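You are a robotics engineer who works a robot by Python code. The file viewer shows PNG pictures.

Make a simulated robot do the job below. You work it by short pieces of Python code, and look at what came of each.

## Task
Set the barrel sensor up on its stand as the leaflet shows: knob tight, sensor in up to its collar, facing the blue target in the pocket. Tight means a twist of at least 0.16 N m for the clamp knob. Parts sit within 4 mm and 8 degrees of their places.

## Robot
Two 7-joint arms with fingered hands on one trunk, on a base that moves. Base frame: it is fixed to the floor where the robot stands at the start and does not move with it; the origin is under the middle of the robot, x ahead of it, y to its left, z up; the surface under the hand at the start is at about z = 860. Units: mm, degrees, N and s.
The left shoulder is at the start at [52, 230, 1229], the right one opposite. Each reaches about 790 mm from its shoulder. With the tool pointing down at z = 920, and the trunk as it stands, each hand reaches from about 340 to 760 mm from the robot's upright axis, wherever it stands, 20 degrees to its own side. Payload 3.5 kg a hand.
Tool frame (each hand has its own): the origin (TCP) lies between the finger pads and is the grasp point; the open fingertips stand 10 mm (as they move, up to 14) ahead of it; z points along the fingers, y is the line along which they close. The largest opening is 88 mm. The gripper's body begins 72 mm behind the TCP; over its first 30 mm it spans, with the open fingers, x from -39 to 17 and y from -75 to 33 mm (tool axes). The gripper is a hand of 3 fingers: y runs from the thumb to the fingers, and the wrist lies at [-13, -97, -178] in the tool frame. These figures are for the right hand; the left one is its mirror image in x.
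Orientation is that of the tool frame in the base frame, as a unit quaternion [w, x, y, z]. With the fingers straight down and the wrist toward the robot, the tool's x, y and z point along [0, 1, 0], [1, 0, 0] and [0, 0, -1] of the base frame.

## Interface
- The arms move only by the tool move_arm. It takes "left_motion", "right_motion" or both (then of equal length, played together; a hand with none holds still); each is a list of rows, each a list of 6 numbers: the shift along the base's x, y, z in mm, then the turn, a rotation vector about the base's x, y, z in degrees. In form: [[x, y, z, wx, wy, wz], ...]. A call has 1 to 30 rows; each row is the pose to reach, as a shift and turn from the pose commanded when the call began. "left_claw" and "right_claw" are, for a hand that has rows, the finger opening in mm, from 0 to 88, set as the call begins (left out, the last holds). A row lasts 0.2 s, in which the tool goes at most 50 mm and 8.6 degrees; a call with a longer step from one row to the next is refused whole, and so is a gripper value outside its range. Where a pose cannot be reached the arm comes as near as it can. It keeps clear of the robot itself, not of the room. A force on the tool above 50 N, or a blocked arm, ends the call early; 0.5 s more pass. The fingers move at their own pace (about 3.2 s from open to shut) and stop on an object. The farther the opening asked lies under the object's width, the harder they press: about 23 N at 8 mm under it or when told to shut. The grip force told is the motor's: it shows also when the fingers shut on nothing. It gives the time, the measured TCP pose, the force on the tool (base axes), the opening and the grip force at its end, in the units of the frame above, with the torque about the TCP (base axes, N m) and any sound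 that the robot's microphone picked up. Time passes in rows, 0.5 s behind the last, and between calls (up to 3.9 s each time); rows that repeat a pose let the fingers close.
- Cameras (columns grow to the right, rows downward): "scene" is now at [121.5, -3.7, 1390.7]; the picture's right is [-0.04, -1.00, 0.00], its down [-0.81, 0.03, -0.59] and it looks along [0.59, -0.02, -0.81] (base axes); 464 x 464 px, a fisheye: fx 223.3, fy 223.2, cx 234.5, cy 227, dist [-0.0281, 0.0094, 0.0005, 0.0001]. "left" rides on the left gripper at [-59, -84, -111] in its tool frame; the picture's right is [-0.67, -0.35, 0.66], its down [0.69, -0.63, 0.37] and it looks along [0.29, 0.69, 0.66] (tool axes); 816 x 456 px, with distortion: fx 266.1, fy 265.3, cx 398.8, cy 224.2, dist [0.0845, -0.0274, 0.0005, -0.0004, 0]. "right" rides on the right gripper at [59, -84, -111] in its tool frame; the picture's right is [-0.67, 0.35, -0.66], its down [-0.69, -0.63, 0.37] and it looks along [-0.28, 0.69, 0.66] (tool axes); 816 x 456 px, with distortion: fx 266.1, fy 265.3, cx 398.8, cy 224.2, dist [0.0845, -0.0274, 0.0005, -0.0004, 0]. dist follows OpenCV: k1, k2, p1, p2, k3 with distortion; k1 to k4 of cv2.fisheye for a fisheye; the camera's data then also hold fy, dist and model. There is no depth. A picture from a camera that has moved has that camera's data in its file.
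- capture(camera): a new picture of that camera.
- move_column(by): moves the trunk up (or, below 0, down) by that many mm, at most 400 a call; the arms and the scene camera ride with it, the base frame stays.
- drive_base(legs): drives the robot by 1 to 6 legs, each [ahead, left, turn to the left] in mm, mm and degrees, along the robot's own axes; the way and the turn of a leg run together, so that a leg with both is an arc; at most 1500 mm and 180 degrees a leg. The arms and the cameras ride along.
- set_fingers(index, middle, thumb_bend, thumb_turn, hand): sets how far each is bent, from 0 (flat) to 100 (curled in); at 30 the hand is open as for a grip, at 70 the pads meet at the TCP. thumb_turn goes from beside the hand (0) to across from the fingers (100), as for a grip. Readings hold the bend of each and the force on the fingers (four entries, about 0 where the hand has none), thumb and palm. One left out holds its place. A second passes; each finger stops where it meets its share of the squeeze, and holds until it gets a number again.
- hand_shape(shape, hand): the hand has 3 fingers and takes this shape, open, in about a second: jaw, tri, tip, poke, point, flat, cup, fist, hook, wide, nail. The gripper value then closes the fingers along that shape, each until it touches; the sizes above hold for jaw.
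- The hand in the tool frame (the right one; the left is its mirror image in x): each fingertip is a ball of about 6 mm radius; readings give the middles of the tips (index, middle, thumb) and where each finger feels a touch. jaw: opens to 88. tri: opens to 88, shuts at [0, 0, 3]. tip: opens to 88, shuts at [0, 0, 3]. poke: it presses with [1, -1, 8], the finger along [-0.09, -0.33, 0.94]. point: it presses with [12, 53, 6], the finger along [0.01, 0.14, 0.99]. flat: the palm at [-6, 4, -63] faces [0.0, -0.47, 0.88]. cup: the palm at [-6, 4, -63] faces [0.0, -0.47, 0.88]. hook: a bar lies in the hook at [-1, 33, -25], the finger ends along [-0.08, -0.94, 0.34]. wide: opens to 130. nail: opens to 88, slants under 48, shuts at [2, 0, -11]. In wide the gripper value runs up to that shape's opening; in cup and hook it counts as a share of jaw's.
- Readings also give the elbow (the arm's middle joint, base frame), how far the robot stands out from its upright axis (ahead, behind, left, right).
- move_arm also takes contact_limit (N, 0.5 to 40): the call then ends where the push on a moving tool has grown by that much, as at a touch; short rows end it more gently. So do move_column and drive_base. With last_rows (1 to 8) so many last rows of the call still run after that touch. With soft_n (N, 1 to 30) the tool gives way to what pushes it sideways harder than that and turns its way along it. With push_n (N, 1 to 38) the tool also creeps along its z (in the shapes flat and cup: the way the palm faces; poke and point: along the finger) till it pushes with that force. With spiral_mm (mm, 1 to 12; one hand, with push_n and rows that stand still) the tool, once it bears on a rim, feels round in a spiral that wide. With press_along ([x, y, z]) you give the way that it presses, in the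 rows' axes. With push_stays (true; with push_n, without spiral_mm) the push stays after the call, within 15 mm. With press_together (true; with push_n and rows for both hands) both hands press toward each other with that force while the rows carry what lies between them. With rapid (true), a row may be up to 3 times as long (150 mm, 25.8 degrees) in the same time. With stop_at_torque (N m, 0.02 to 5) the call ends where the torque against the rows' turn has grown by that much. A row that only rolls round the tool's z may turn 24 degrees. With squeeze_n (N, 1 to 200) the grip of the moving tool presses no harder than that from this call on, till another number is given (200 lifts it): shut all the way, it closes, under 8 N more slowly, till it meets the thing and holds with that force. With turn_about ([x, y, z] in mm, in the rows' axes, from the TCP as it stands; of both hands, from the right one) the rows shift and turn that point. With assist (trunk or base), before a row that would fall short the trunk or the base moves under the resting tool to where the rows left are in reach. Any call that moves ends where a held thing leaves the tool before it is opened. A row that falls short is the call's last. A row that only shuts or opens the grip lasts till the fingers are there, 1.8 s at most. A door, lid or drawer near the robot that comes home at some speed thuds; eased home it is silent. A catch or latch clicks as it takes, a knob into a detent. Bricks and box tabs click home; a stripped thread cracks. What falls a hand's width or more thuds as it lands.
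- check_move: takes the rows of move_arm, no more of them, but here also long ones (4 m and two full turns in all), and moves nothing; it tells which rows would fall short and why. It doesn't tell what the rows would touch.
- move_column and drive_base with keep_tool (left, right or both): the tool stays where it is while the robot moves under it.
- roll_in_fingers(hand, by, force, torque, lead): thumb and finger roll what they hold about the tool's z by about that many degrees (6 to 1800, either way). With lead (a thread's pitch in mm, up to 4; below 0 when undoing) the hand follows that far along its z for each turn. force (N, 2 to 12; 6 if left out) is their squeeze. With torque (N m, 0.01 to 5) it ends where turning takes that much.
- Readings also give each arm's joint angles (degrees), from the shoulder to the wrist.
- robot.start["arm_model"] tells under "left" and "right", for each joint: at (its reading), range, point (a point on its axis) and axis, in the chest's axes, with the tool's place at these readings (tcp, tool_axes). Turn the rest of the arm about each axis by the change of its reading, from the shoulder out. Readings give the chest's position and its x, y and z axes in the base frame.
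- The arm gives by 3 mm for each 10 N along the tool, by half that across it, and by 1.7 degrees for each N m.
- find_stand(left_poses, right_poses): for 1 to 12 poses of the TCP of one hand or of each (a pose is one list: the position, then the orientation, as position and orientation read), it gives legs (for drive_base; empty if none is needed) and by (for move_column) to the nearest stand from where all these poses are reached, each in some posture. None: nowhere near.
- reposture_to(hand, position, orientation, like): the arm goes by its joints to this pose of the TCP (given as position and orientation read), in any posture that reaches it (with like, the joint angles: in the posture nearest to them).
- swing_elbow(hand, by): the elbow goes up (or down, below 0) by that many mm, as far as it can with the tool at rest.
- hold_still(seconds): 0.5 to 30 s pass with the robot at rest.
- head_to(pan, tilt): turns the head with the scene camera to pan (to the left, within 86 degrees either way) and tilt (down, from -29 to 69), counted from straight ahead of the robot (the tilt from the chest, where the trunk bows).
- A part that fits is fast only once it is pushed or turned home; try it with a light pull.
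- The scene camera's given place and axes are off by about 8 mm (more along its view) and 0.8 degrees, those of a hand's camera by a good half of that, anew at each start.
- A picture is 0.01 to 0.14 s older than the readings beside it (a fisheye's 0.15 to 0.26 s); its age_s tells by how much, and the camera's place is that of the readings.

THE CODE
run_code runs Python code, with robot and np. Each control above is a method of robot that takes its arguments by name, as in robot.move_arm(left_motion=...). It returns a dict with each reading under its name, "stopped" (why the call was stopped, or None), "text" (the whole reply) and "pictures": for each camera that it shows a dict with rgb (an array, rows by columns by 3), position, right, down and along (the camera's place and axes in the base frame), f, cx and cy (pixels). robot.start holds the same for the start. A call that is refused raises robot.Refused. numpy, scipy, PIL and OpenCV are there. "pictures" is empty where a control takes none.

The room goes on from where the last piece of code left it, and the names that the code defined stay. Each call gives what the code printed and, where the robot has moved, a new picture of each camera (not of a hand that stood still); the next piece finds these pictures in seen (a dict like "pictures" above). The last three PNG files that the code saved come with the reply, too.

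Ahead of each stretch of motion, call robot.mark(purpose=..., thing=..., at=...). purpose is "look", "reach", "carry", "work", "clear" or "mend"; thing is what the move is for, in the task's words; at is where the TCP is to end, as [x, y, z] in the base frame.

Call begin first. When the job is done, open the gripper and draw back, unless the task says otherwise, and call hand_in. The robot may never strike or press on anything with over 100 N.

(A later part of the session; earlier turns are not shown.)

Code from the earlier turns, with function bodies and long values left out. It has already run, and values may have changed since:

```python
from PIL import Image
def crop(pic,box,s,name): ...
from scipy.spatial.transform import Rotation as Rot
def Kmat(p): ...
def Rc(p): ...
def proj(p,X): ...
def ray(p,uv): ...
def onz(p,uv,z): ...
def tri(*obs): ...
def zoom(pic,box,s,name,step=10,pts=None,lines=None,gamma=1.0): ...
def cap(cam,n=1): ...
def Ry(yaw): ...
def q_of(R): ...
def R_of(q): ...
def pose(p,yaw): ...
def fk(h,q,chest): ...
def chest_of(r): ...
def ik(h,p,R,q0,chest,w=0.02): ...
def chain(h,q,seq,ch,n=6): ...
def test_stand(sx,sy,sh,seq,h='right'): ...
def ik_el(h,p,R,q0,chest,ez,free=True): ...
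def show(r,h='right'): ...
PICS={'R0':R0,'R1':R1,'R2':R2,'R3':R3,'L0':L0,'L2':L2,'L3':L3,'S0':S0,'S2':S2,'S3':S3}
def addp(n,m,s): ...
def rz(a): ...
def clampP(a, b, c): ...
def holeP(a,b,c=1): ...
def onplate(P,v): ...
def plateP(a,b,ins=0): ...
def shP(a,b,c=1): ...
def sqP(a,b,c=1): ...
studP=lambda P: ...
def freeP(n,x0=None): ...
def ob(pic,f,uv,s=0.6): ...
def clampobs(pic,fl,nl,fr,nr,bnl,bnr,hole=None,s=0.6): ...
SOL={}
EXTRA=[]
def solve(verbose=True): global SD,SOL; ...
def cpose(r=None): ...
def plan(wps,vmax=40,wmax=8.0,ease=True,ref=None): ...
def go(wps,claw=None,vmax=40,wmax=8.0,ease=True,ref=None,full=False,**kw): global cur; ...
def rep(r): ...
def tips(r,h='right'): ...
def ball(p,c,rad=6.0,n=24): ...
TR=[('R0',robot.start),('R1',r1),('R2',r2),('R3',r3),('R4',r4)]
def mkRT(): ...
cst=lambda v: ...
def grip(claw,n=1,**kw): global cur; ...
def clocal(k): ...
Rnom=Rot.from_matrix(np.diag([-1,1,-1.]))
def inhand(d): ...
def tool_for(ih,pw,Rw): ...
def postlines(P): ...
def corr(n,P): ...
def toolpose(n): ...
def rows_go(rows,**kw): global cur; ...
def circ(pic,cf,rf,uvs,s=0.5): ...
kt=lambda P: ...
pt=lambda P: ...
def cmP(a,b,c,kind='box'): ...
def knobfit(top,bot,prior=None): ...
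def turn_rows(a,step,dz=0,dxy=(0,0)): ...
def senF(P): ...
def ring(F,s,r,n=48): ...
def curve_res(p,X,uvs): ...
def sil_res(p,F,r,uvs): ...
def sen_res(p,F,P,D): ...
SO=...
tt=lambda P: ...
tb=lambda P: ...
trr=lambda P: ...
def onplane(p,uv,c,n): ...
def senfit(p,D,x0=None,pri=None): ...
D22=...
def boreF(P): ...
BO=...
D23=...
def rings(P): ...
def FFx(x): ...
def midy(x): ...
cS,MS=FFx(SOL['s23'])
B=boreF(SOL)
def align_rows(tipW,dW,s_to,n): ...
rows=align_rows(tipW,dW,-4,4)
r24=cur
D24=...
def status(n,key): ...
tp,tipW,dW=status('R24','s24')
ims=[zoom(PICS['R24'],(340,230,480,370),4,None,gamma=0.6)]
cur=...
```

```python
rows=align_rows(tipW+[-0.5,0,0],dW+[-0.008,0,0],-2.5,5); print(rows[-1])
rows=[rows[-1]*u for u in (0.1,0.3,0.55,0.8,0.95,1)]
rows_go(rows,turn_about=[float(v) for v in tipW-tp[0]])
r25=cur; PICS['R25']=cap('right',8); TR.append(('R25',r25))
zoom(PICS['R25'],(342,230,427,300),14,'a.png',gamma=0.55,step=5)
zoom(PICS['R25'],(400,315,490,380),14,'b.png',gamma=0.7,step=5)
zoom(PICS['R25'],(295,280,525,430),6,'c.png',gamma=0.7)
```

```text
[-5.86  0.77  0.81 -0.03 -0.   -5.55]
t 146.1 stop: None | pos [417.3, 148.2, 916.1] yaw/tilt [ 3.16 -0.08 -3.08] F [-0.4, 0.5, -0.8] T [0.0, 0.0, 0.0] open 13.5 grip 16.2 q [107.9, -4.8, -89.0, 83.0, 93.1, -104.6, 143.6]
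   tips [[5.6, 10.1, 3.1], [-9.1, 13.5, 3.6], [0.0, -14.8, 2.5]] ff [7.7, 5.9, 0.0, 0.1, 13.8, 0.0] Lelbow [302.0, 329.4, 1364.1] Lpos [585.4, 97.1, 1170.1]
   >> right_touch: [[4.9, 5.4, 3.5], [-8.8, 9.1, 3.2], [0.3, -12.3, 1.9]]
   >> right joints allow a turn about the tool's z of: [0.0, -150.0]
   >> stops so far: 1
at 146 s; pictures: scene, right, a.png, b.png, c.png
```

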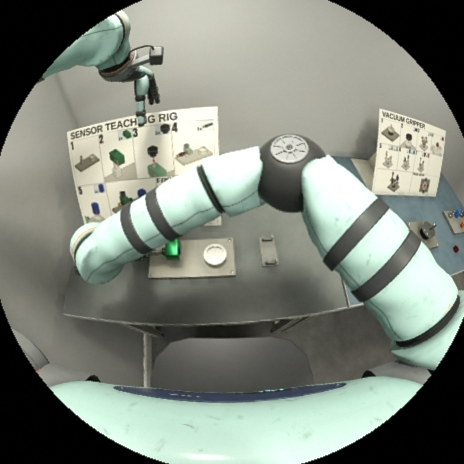

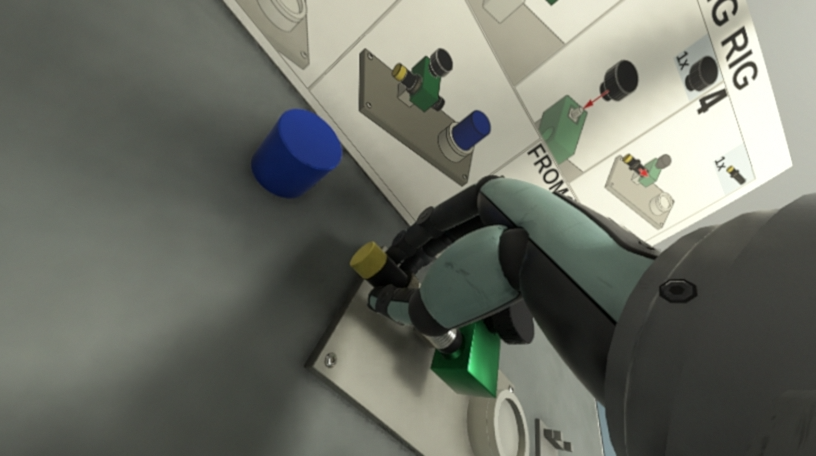

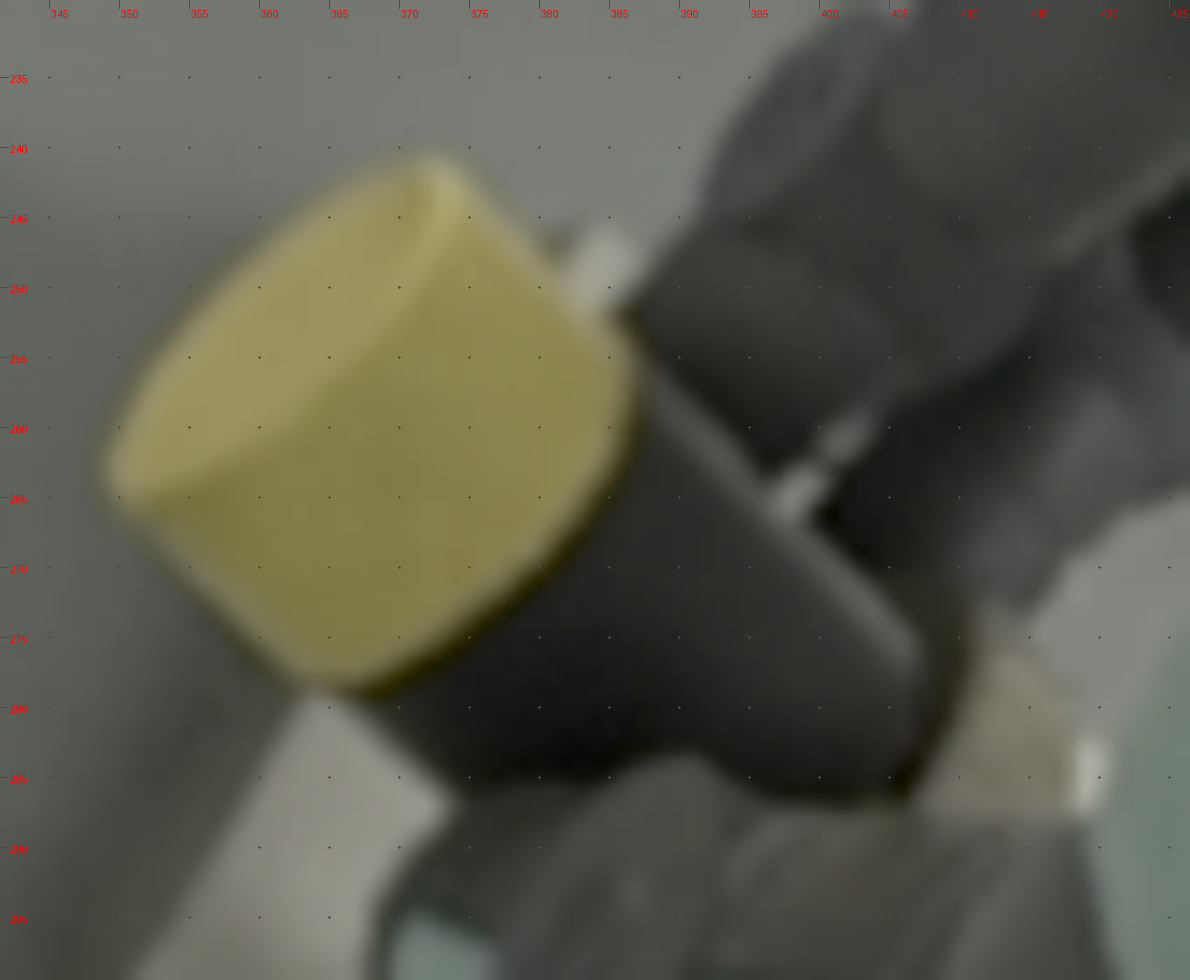

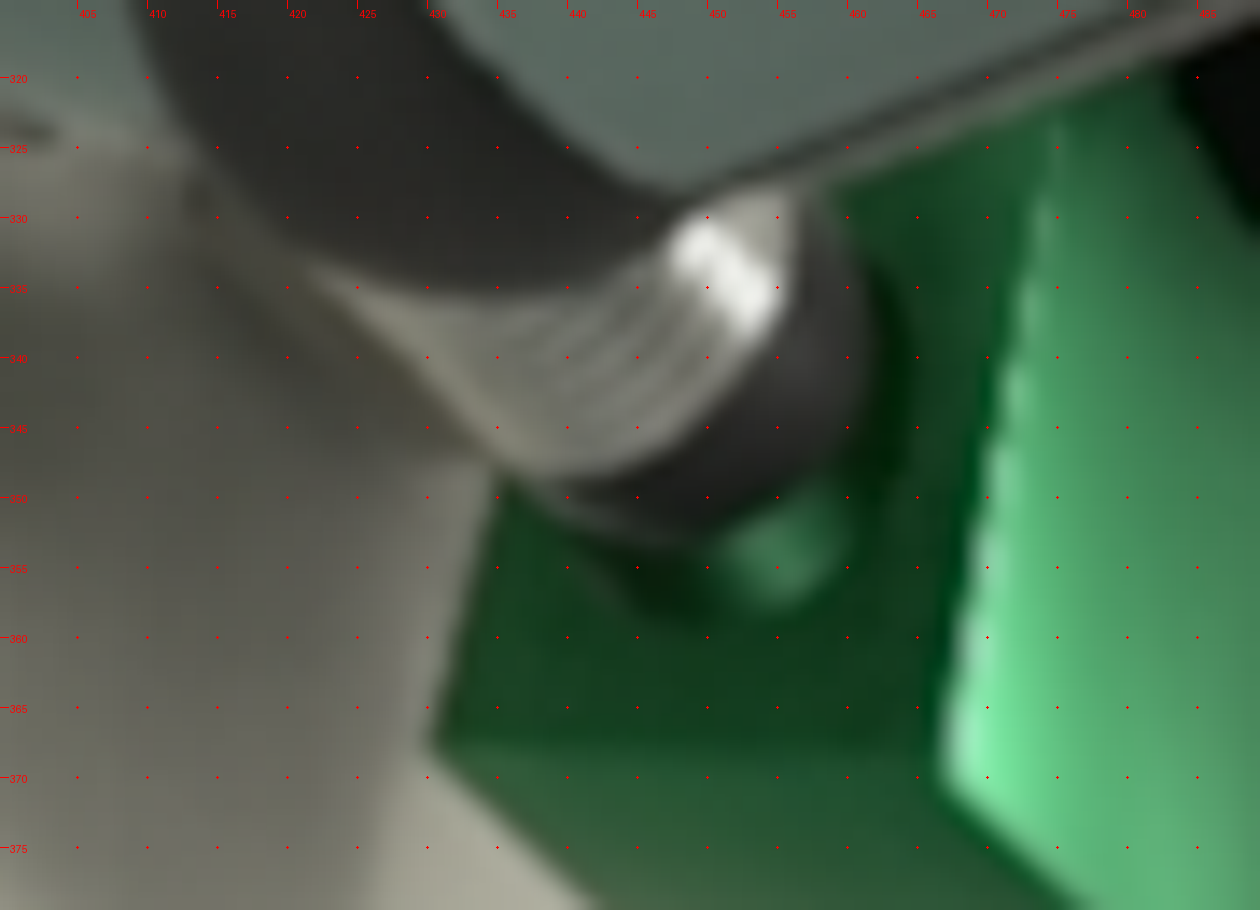

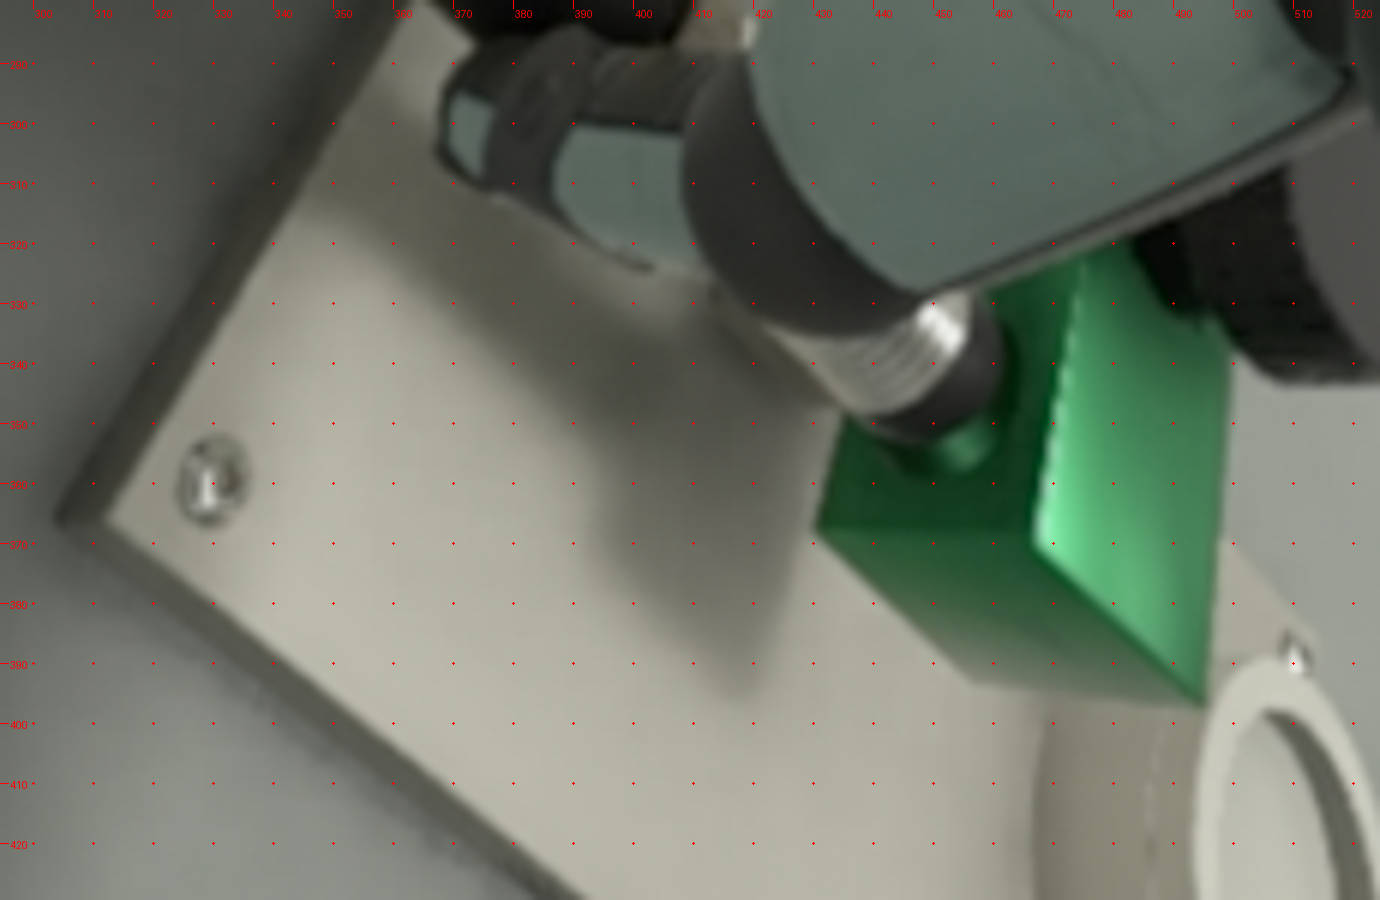

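```python
mkRT()
for f,uv in [(cmP(-1,1,1),(466.3,370.5)),(cmP(-1,1,0),(429.7,367.8)),(cmP(-1,-1,1),(495.5,397.6)),(cmP(-1,-1,0),(456.5,393.4)),(plateP(-1,1,1),(330,359.6)),(plateP(-1,1),(312,365.7))]: ob('R25',f,uv,.6)
BO['R25']=[(462.5,334.5),(464.6,340),(464.3,346),(462,352),(453,358.8),(448,359),(444,357.3),(441,353)]
EXTRA.append(lambda P: curve_res(corr('R25',P),ring(boreF(P),0,P['rbore'][0]),BO['R25'])/0.7)
D25={k:[tuple(np.array(u)+((-0.4,0.55) if k in('Sb','tip','mb') else (0,-0.25))) for u in v] for k,v in D24.items()}
addp('s25',[-12,-2,2,0,2],[3,3,3,5,5])
EXTRA.append(lambda P: np.r_[sen_res(corr('RT',P),FFx(P['s25']),P,D25)/0.5,(midy(P['s25'])+2.4)/0.5])
solve(False)
tp,tipW,dW=status('R25','s25')
B=boreF(SOL); cS,MS=FFx(SOL['s25']); Fw=(tp[0]+tp[1].apply(cS),tp[1].as_matrix()@MS)
zoom(corr('R25',SOL),(400,315,490,380),14,'b.png',gamma=0.6,step=5,lines=[ring(B,0,9.08),ring(Fw,47.2,8.07)])
```

```text
s25 [-12.22  -2.94   1.89   0.08   2.99] tcp [417.36 149.14 915.92] tip in bore frame [-1.96  1.04 -0.29] dir [57.29  0.44  0.05]
at 146 s; pictures: b.png
```

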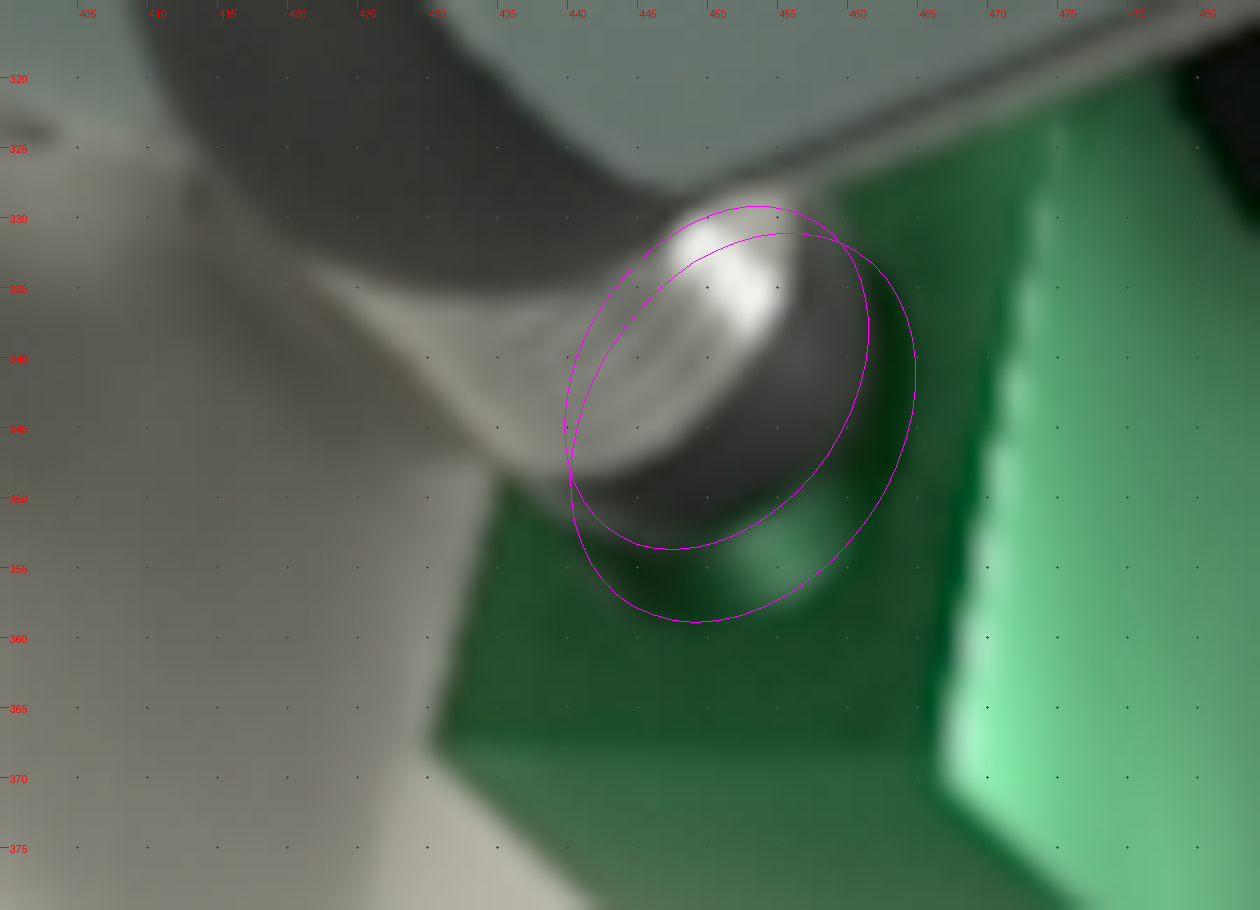

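```python
ax=B[1][:,0]; lat=B[1]@[0,-1.0,0.3]
robot.mark(purpose='work',thing='barrel sensor',at=[float(v) for v in tp[0]+lat+ax*49.2])
rows_go([np.r_[lat+ax*s,0,0,0] for s in (0.3,1.2,2.2,3.2,4.4,5.8,7.5,9.5,12)],contact_limit=2.5)
r26=cur; PICS['R26']=cap('right',4)
zoom(PICS['R26'],(335,225,505,395),7,'a.png',gamma=0.6)
```

```text
t 148.4 stop: None | pos [417.1, 136.3, 915.6] yaw/tilt [ 3.16 -0.08 -3.08] F [-0.2, -0.5, -0.4] T [-0.01, 0.01, 0.04] open 13.1 grip 15.9 q [107.8, -2.8, -89.6, 86.3, 93.2, -104.8, 145.2]
   tips [[5.6, 10.1, 3.1], [-9.1, 13.5, 3.6], [0.8, -15.1, 1.8]] ff [8.5, 6.0, 0.0, 0.0, 14.4, 0.0] Lelbow [302.1, 329.2, 1362.7] Lpos [585.4, 97.0, 1170.0]
   >> right_touch: [[4.8, 6.7, 2.7], [-8.4, 9.1, 3.0], [1.6, -10.5, 2.4]]
   >> right joints allow a turn about the tool's z of: [0.0, -150.0]
   >> stops so far: 1
at 148 s; pictures: scene, right, a.png
```

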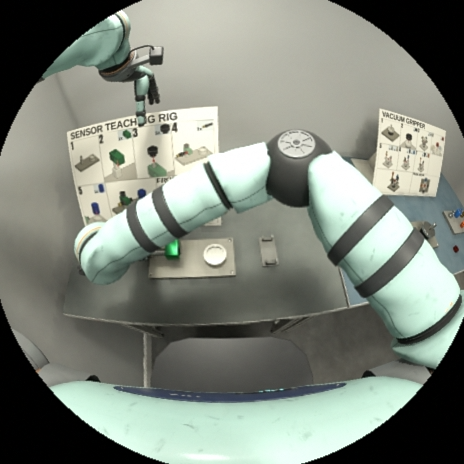

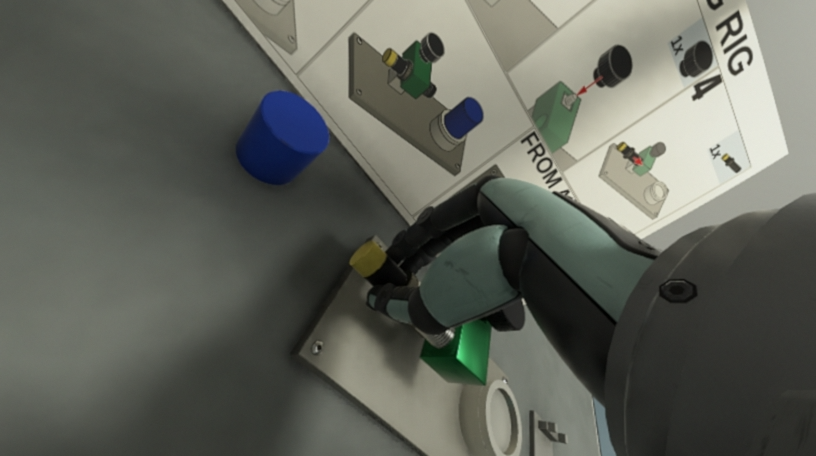

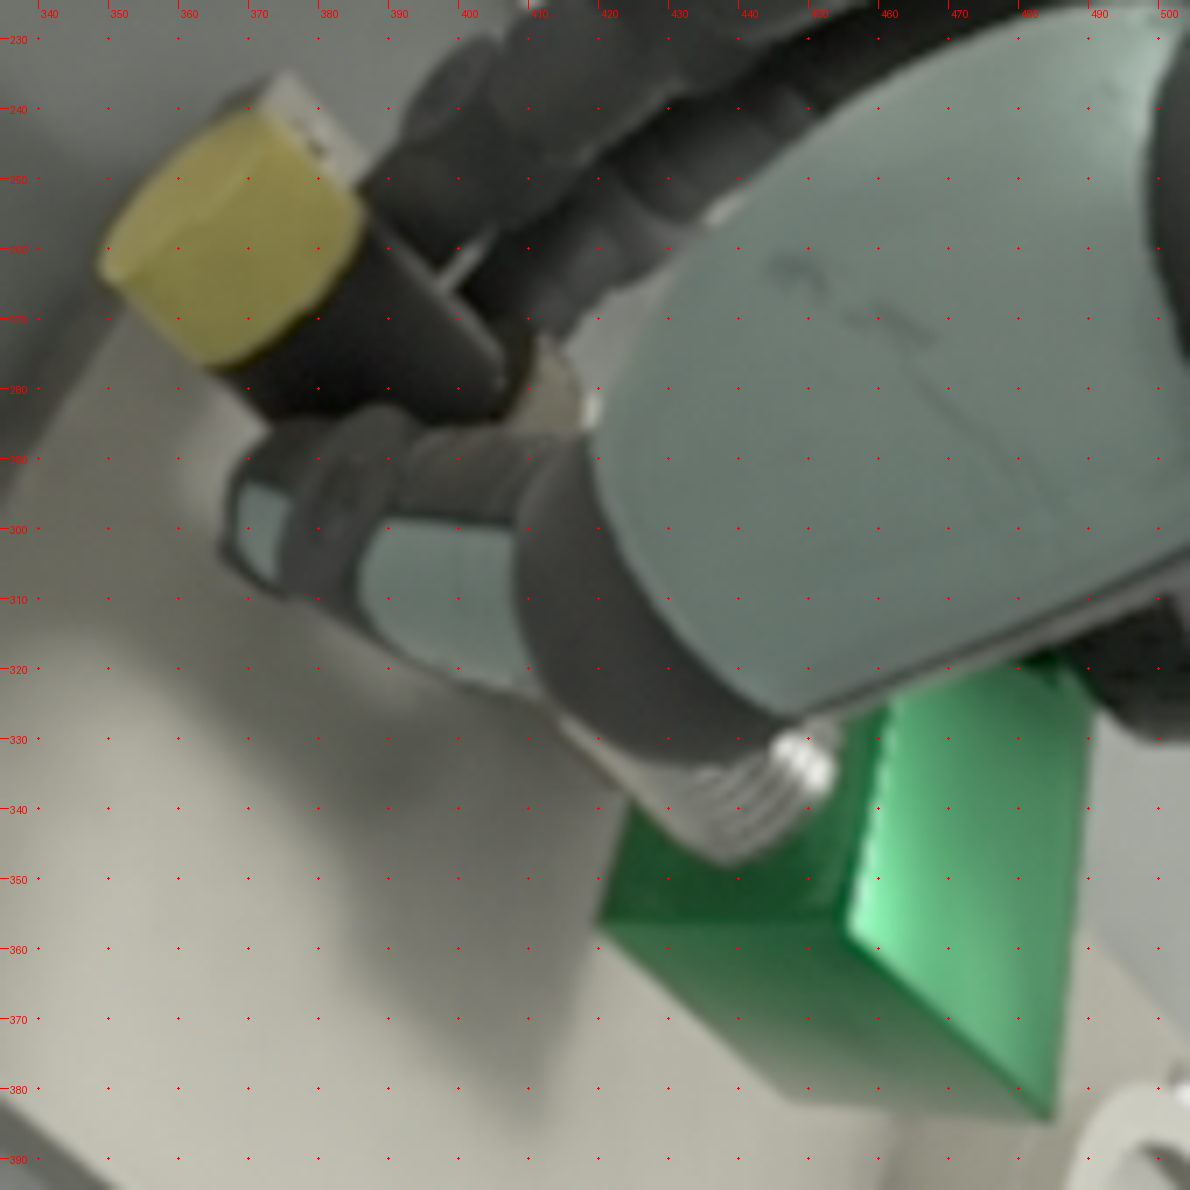

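```python
ss=np.cumsum([2,3,4,4,4,4,3,2,2,1.5]+[1.2]*9); print(ss)
rows_go([np.r_[ax*s,0,0,0] for s in ss],contact_limit=6)
r27=cur; PICS['R27']=cap('right',6); TR.append(('R27',r27)); PICS['S27']=cap('scene',3)
zoom(PICS['R27'],(325,205,495,375),7,'a.png',gamma=0.55)
```

```text
[ 2.   5.   9.  13.  17.  21.  24.  26.  28.  29.5 30.7 31.9 33.1 34.3
 35.5 36.7 37.9 39.1 40.3]
t 152.7 stop: stopped in row 19 (right hand): the force on the tool changed by as much as was asked; the commanded pose now lies on the row's line, as far along as the tool got | pos [418.5, 101.2, 916.1] yaw/tilt [ 3.32 -0.09 -3.24] F [0.3, 4.1, -1.6] T [0.0, 0.01, 0.1] open 13.4 grip 23.2 q [107.7, 3.8, -91.3, 95.9, 92.8, -104.8, 148.4]
   tips [[6.2, 9.9, 3.6], [-9.1, 13.5, 3.6], [0.0, -14.9, 2.2]] ff [12.1, 12.4, 0.0, 0.0, 20.7, 0.1] Lelbow [304.6, 325.8, 1364.3] Lpos [585.6, 97.5, 1169.9]
   >> right_touch: [[6.2, 6.7, 2.9], [-9.9, 10.5, 2.9], [0.1, -11.4, 2.0]]
   >> right joints allow a turn about the tool's z of: [10.0, -170.0]
   >> stops so far: 1
   >> stopped in row 19 (right hand): the force on the tool changed by as much as was asked; the commanded pose now lies on the row's line, as far along as the tool got
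at 153 s; pictures: scene, right, a.png
```

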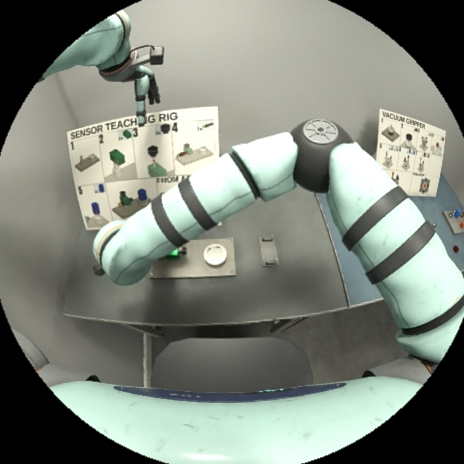

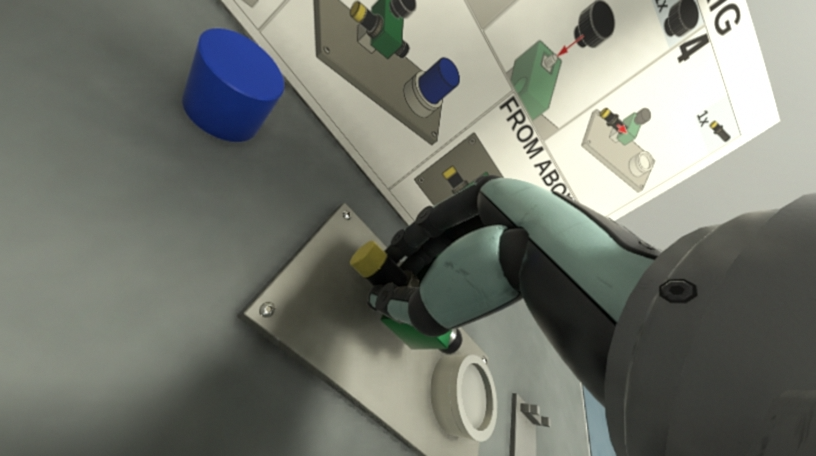

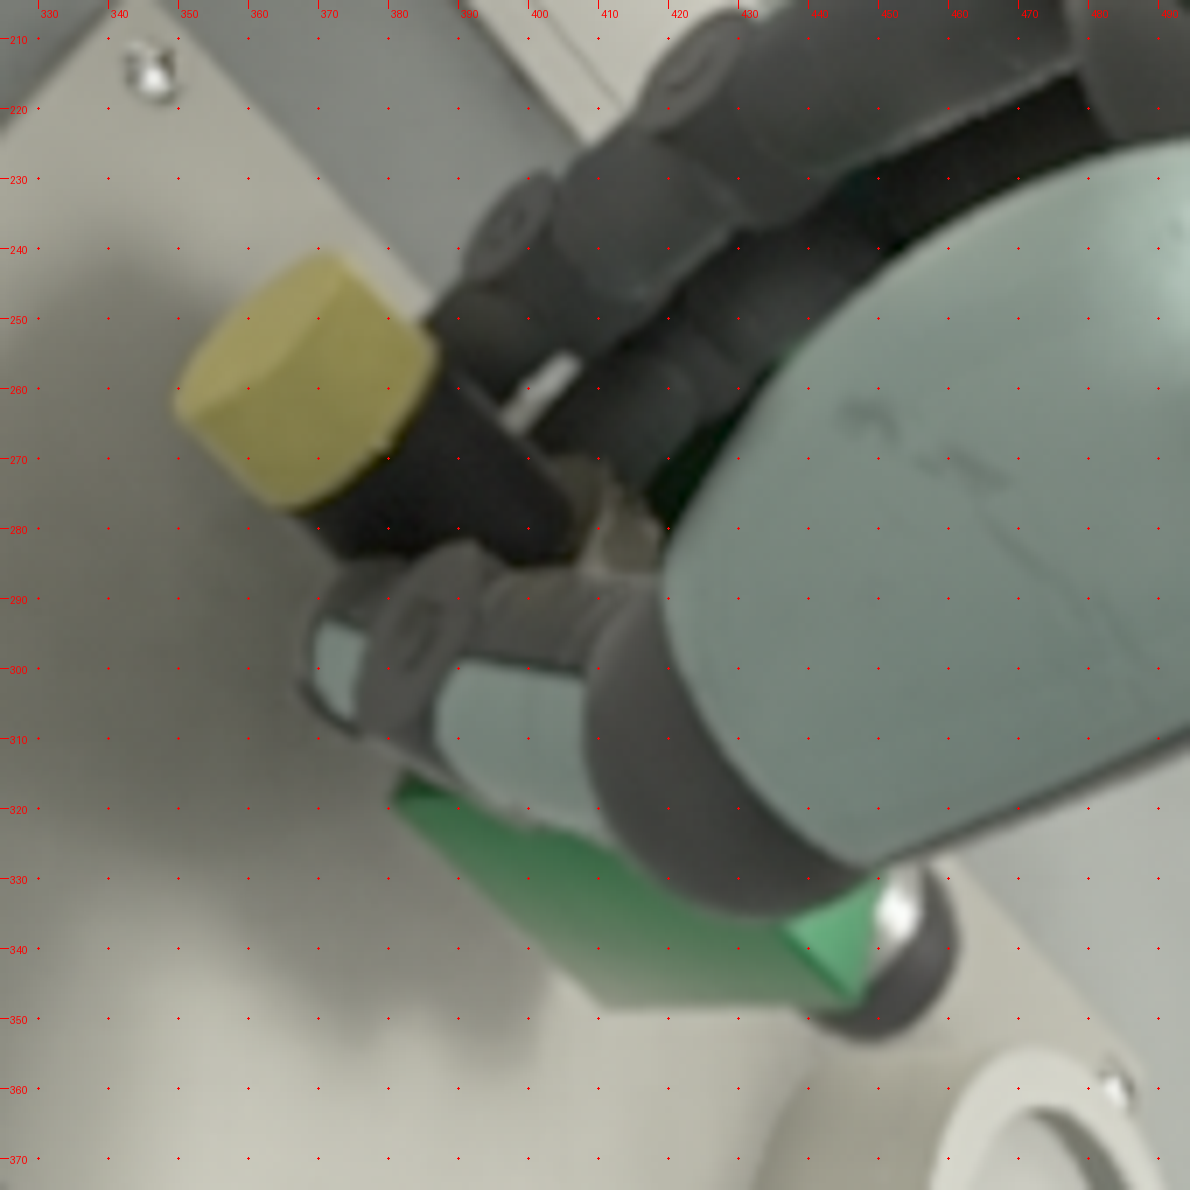

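```python
mkRT()
for f,uv in [(cmP(-1,1,0),(379.5,318.7)),(cmP(-1,-1,1),(447.3,348.3)),(cmP(-1,-1,0),(411,348.8)),(plateP(1,1,1),(346.2,215)),(plateP(1,-1,1),(484,359.5)),(plateP(-1,1,1),(266.5,309.5))]: ob('R27',f,uv,.7)
addp('gap27',1,10)
def inF(P,g): b=boreF(P); return b[0]-g*b[1][:,0],b[1]
D27={'tail':[(349.2,262),(352,255.5),(358,248.3),(365,242.5),(371,240.2)],'yb':[(387.1,255.5),(383.5,263),(377,271),(369,276.5)],'tip':[(460,332),(461.5,339),(459.5,346),(454,351.5),(448,353.2),(443,351.6)],'mb':[(456,331),(454.5,338),(451,342.5)]}
EXTRA.append(lambda P: sen_res(corr('R27',P),inF(P,P['gap27'][0]),P,D27)/0.6)
solve(False); print(SOL['gap27'],SD['gap27'],toolpose('R27')[0],boreF(SOL)[0]); print(r27['text'])
```

```text
[1.88] [0.32] [418.27 102.08 916.85] [416.77  87.7  915.13]
t: 152.7
left_position: [585.6, 97.5, 1169.9]
left_orientation: [-0.003, 0.706, 0.708, -0.005]
left_force: [-0.1, -0.5, 0.7]
left_torque: [0.0, 0.02, 0.0]
left_opening: 87.5
left_grip_force: 0.1
left_shape: jaw
left_bend: [30.0, 30.0, 30.0, 97.0]
left_finger forces: [0.0, 0.1, 0.0, 0.0, 0.0, 0.0]
left_fingertips: [[-5.4, 49.1, 2.1], [9.3, 49.6, 2.1], [0.0, -50.1, 1.0]]
left_joint angles: [132.9, 65.3, -103.6, 102.0, 114.8, -77.4, 86.0]
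left_elbow: [304.6, 325.8, 1364.3]
right_position: [418.5, 101.2, 916.1]
right_orientation: [0.02, 0.686, 0.727, -0.02]
right_force: [0.3, 4.1, -1.6]
right_torque: [0.0, 0.01, 0.1]
right_opening: 13.4
right_grip_force: 23.2
right_shape: jaw
right_bend: [67.0, 64.0, 60.0, 100.0]
right_finger forces: [12.1, 12.4, 0.0, 0.0, 20.7, 0.1]
right_fingertips: [[6.2, 9.9, 3.6], [-9.1, 13.5, 3.6], [0.0, -14.9, 2.2]]
right_touch: [[6.2, 6.7, 2.9], [-9.9, 10.5, 2.9], [0.1, -11.4, 2.0]]
right_joint angles: [107.7, 3.8, -91.3, 95.9, 92.8, -104.8, 148.4]
right_elbow: [397.3, -168.0, 1196.6]
right joints allow a turn about the tool's z of: [10.0, -170.0]
trunk travel left (down, up): [-236.0, 218.0]
robot x, y, heading: [46.7, -51.5, -0.0]
stands out: [604.0, 262.0, 461.0, 310.0]
chest position: [59.7, -51.6, 1158.9]
chest axes: [[0.9915, -0.0001, -0.1298], [-0.0002, 1.0, -0.0022], [0.1298, 0.0022, 0.9915]]
head pan, tilt: [-2.1, 48.9]
stops so far: 1
stopped in row 19 (right hand): the force on the tool changed by as much as was asked; the commanded pose now lies on the row's line, as far along as the tool got
at 153 s; pictures: none, as the robot has not moved
```

```python
robot.mark(purpose='work',thing='barrel sensor',at=[418,112,917])
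back=-ax*12.5+[-1.0,0,0.6]
rows_go([np.r_[-ax*0.6,0,0,0]]*4+[np.r_[back*u,0,0,0] for u in (0.3,0.7,1)],right_claw=30)
grip(4,2)
rows_go([np.r_[ax*s,0,0,0] for s in np.arange(1,11)*0.7],contact_limit=11)
r28=cur; PICS['R28']=cap('right',6); TR.append(('R28',r28))
zoom(PICS['R28'],(325,205,495,375),7,'a.png',gamma=0.55)
```

```text
t 155.8 stop: None | pos [417.9, 113.2, 916.6] yaw/tilt [ 3.   -0.17 -3.32] F [0.0, 0.3, -0.2] T [0.0, 0.0, 0.0] open 28.8 grip 0.0 q [107.9, 1.6, -90.9, 92.9, 93.2, -104.8, 147.7]
   tips [[4.4, 20.8, 3.2], [-9.0, 20.9, 2.7], [-0.4, -22.3, 2.6]] ff [0.1, 0.0, 0.1, 0.0, 0.0, 0.1] Lelbow [304.6, 330.4, 1362.7] Lpos [585.4, 97.3, 1170.0]
   >> right joints allow a turn about the tool's z of: [10.0, -170.0]
   >> stops so far: 1
t 157.7 stop: None | pos [417.9, 113.2, 916.3] yaw/tilt [ 3.   -0.17 -3.32] F [-0.7, -0.1, 0.0] T [-0.02, 0.02, -0.04] open 10.0 grip 18.4 q [107.9, 1.6, -90.9, 92.9, 93.1, -104.8, 147.7]
   tips [[6.0, 10.6, 3.8], [-9.2, 11.8, 2.5], [1.0, -11.6, 3.6]] ff [13.1, 6.2, 0.1, 0.0, 20.5, 0.1] Lelbow [304.6, 330.4, 1362.7] Lpos [585.6, 97.3, 1170.0]
   >> left_mean force: [0.08, -0.06, 0.16]
   >> right_mean force: [-0.32, -0.01, -0.1]
   >> right_touch: [[6.6, 8.7, 2.0], [-8.9, 7.4, 1.9], [0.2, -7.2, 2.1]]
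   >> right joints allow a turn about the tool's z of: [10.0, -170.0]
   >> stops so far: 1
t 160.1 stop: None | pos [415.6, 108.5, 915.6] yaw/tilt [ 3.24 -0.01 -3.16] F [-2.4, 7.6, 0.1] T [-0.02, 0.02, 0.03] open 9.6 grip 16.4 q [107.8, 2.6, -91.3, 94.7, 92.8, -104.6, 148.4]
   tips [[5.8, 9.7, 2.9], [-9.2, 12.0, 2.9], [2.5, -11.5, 3.1]] ff [9.3, 4.8, 0.0, 0.0, 15.0, 0.0] Lelbow [301.6, 326.6, 1360.0] Lpos [584.2, 98.3, 1170.9]
   >> right_touch: [[6.6, 6.9, 1.2], [-9.4, 8.7, 0.7], [2.3, -7.8, 0.9]]
   >> right joints allow a turn about the tool's z of: [10.0, -170.0]
   >> stops so far: 1
at 160 s; pictures: scene, right, a.png
```

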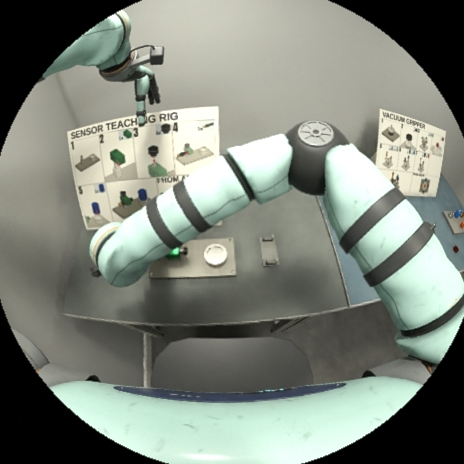

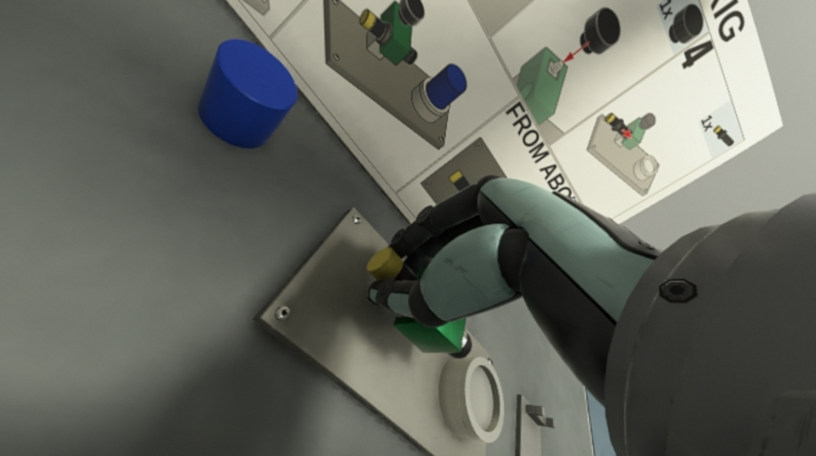

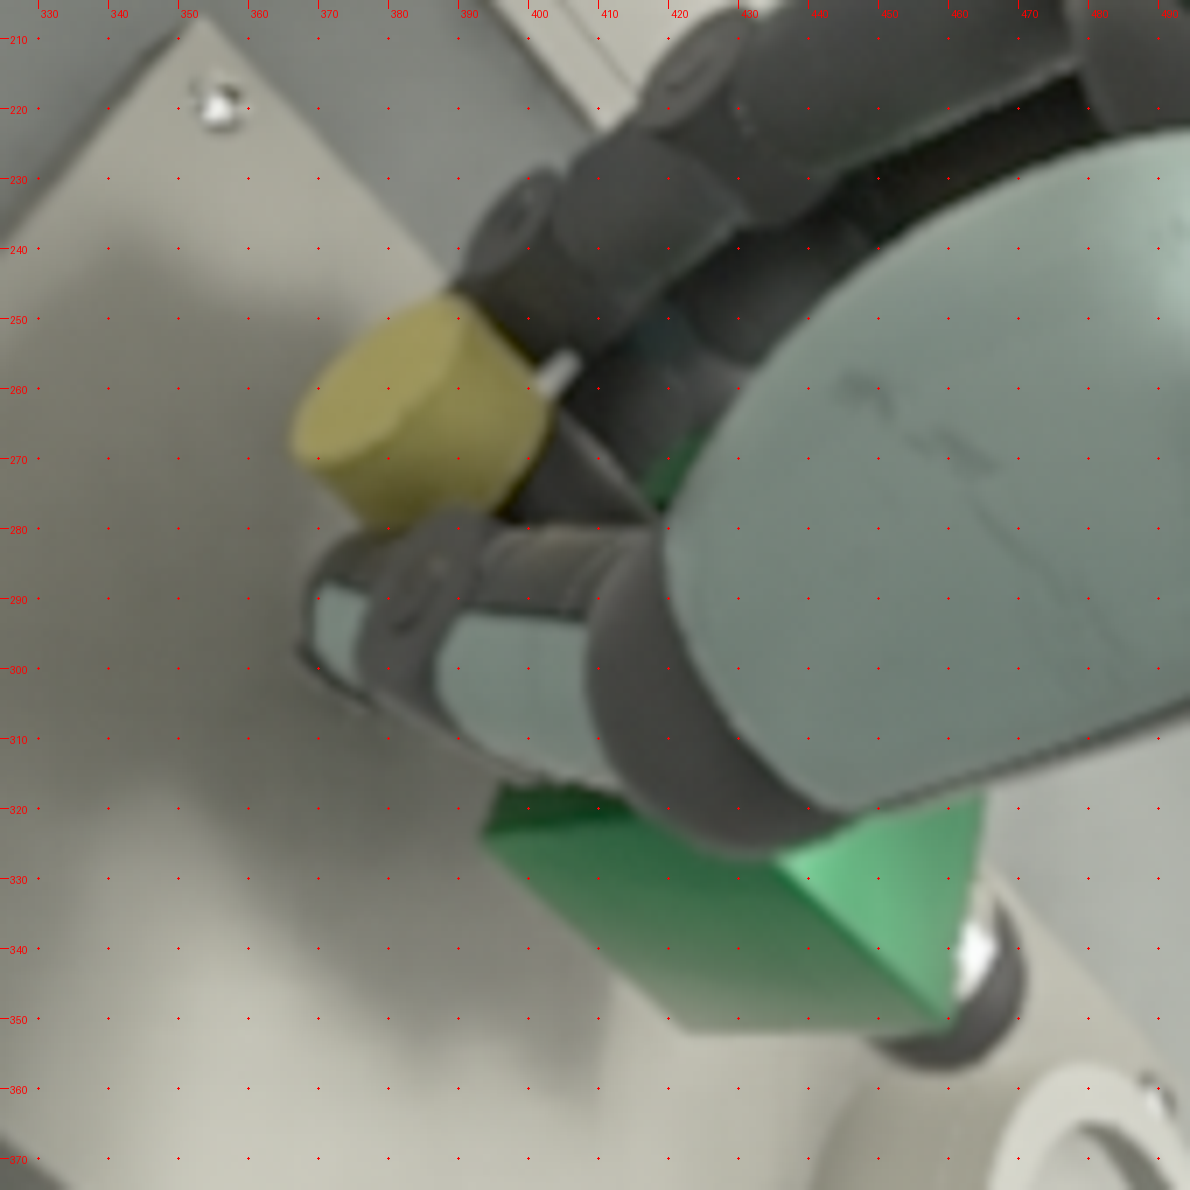

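```python
mkRT()
for f,uv in [(cmP(-1,1,0),(392.5,323.8)),(cmP(-1,-1,1),(460.3,352.2)),(cmP(-1,-1,0),(422.5,352.3)),(plateP(1,1,1),(355.8,219.2)),(plateP(1,-1,1),(489.7,361)),(plateP(-1,1,1),(282,313))]: ob('R28',f,uv,.7)
addp('gap28',1,10)
D28={'tail':[(365.9,267),(368.5,261),(374,254.3),(381,248.8),(388,246.3),(387,257),(380,266)],'yb':[(403.2,263),(400.5,270),(396,276.5)],'tip':[(469.7,338),(471.2,344),(469.3,350.5),(464,355.8),(458,357.3),(453,355.8)],'mb':[(466.8,337),(465.5,343),(462,347.3)]}
EXTRA.append(lambda P: sen_res(corr('R28',P),inF(P,P['gap28'][0]),P,D28)/0.6)
solve(False); print(SOL['gap27'],SOL['gap28'],SD['gap28'],toolpose('R28')[0],boreF(SOL)[0])
print(sen_res(corr('R28',SOL),inF(SOL,SOL['gap28'][0]),SOL,D28))
```

```text
[1.92] [0.24] [0.35] [415.11 109.68 915.43] [416.79  87.48 915.04]
[ 0.77  0.22 -0.07 -0.21 -0.69 -0.1  -0.82 -0.82 -0.22 -0.47  1.06  0.94
  0.67  0.6   0.51 -0.27  0.36 -0.05  0.41]
at 160 s; pictures: none, as the robot has not moved
```

```python
robot.mark(purpose='work',thing='barrel sensor',at=[417.5,112.5,916])
rows_go([np.r_[-ax*s,0,0,0] for s in (2,4,5.2,6.2,7,7,7,7)])
r29=cur; PICS['R29']=cap('right',6); TR.append(('R29',r29))
zoom(PICS['R29'],(325,205,495,375),7,'a.png',gamma=0.55)
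```

```text
t 161.7 stop: None | pos [416.0, 111.9, 916.2] yaw/tilt [ 3.   -0.   -3.16] F [-1.0, -2.1, 0.3] T [0.04, 0.01, -0.01] open 9.4 grip 16.4 q [107.9, 1.7, -91.1, 93.2, 93.1, -104.7, 148.0]
   tips [[5.8, 9.7, 2.9], [-9.2, 12.0, 2.9], [1.2, -12.1, 2.8]] ff [9.7, 4.5, 0.0, 0.0, 15.7, 0.0] Lelbow [302.6, 331.3, 1361.9] Lpos [585.2, 97.1, 1170.7]
   >> left_mean force: [-0.13, -0.05, -0.12]
   >> right_mean force: [-1.28, -2.25, 0.02]
   >> right_touch: [[4.4, 7.0, 1.7], [-8.6, 8.1, 0.7], [1.1, -7.7, 1.0]]
   >> right joints allow a turn about the tool's z of: [10.0, -170.0]
   >> stops so far: 1
at 162 s; pictures: scene, right, a.png
```

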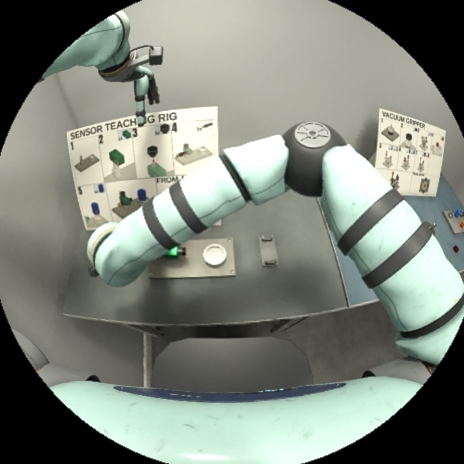

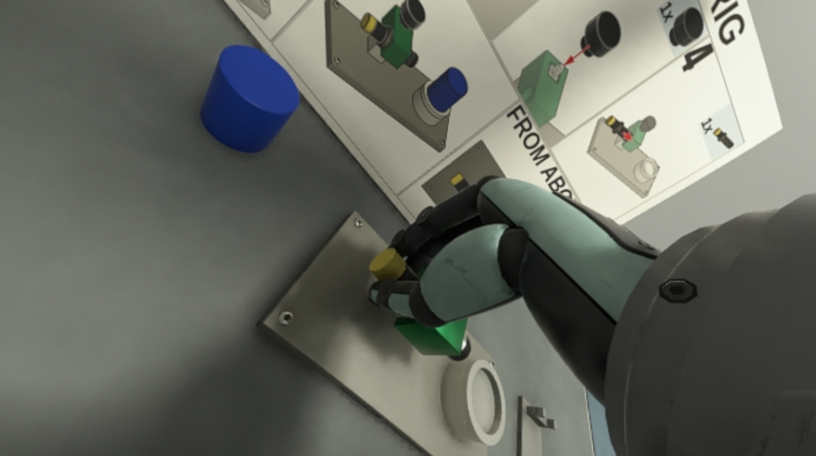

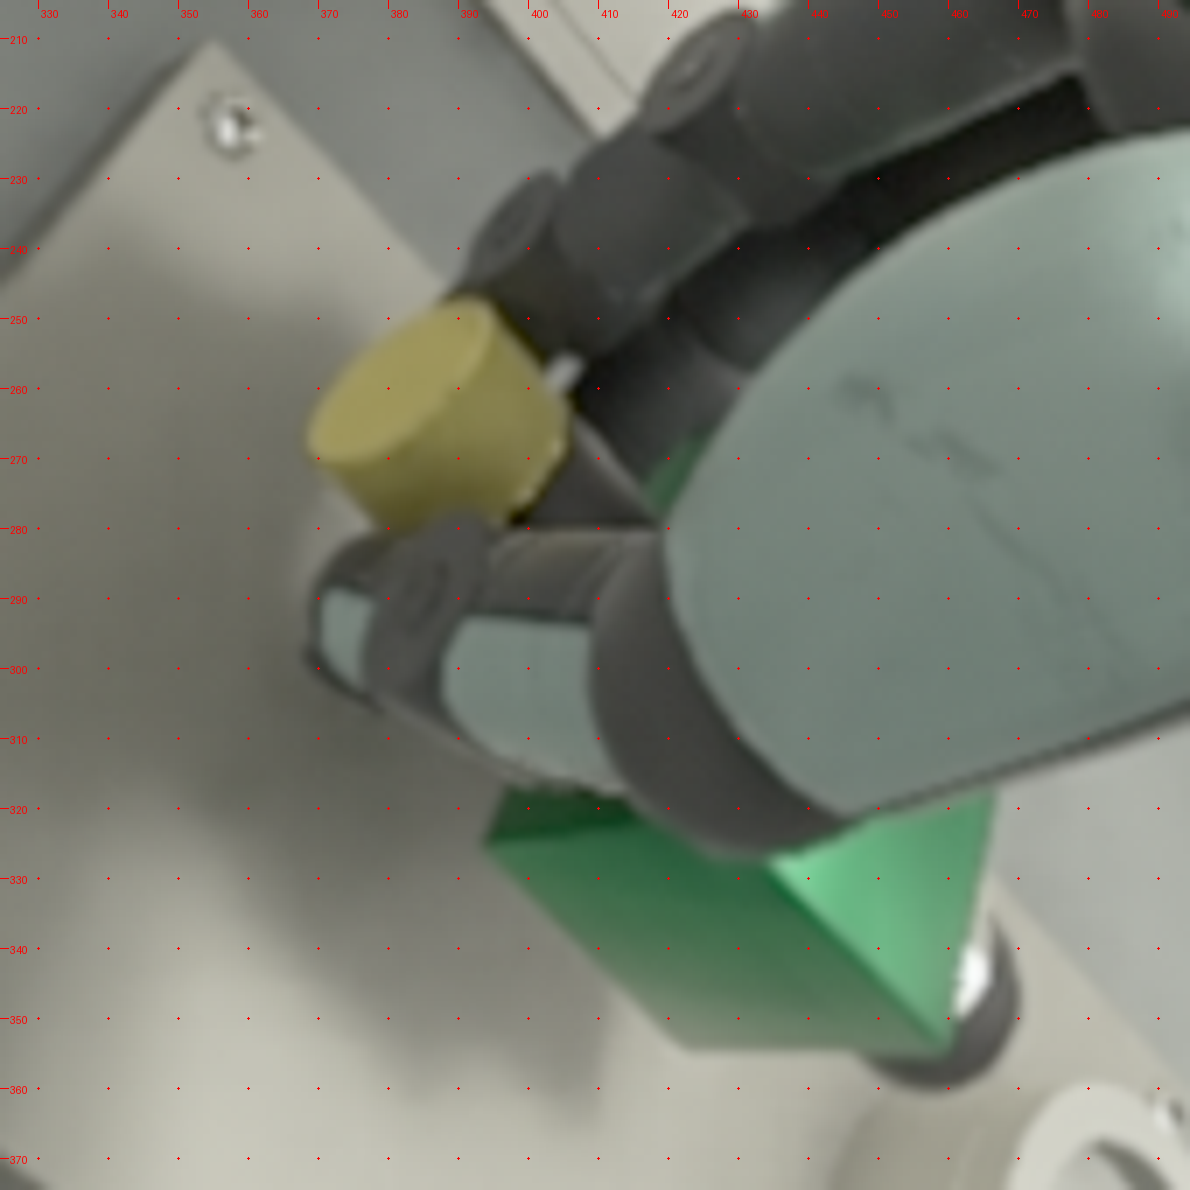

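```python
robot.mark(purpose='clear',thing='barrel sensor',at=[417,118,942])
rows_go([np.r_[ax*1.2,0,0,0]]*3,right_claw=58)
TG=SOL['tgt']; print(TG)
g=TG[:3]+Ry(45).apply([1.2,0,0]); g[2]=892.5
robot.mark(purpose='reach',thing='blue target',at=[float(v) for v in g])
W=[((417,120,942),5),((442,200,945),35),(g+[0,0,30],45)]
c=robot.check_move(right_motion=plan(W+[(g,45)],vmax=25))['text']; print(c)
if c.startswith('every'):
    go(W,vmax=25)
    r30=cur; PICS['R30']=cap('right',5); TR.append(('R30',r30)); PICS['S30']=cap('scene',3)
    def hc(c,r,n=48): t=np.linspace(0,2*np.pi,n+1); return np.array(c)+np.stack([r*np.cos(t),r*np.sin(t),0*t],1)
    zoom(corr('R30',SOL),(295,225,435,355),8,'a.png',gamma=0.7,lines=[hc(TG[:3],TG[3]),hc(tb(SOL),TG[3])])
```

```text
t 162.8 stop: None | pos [417.9, 111.2, 916.6] yaw/tilt [ 3.   -0.08 -3.08] F [-0.4, -0.1, 0.5] T [0.0, 0.0, 0.0] open 30.9 grip 0.0 q [107.9, 1.8, -91.0, 93.0, 93.1, -104.6, 147.7]
   tips [[4.6, 22.7, 4.4], [-8.8, 24.7, 2.6], [1.1, -24.3, 2.3]] ff [0.0, 0.1, 0.2, 0.0, 0.1, 0.0] Lelbow [302.6, 331.3, 1361.9] Lpos [585.1, 97.3, 1170.6]
   >> left_mean force: [-0.46, 0.13, 0.12]
   >> right_mean force: [-0.15, 0.1, -0.86]
   >> right joints allow a turn about the tool's z of: [10.0, -170.0]
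   >> stops so far: 1
[452.51 235.28 903.47  20.04]
every row is in reach
right fingertips at the last pose, as now bent (base frame): [[468.0, 263.0, 889.0], [480.0, 253.0, 890.0], [428.0, 214.0, 891.0]]
t 165.8 stop: None | pos [451.4, 235.9, 923.2] yaw/tilt [45.18  0.26 -0.02] F [-0.8, 0.3, 0.5] T [0.01, 0.0, 0.01] open 59.1 grip 0.0 q [101.2, -7.8, -82.0, 64.5, 77.2, -67.2, 77.2]
   tips [[5.4, 35.3, 4.4], [-8.9, 34.4, 3.3], [0.5, -35.6, 2.9]] ff [0.0, 0.0, 0.0, 0.0, 0.0, 0.0] Lelbow [303.4, 327.6, 1362.5] Lpos [584.9, 97.4, 1170.9]
   >> right joints allow a turn about the tool's z of: [0.0, -50.0]
   >> stops so far: 1
at 166 s; pictures: scene, right, a.png
```

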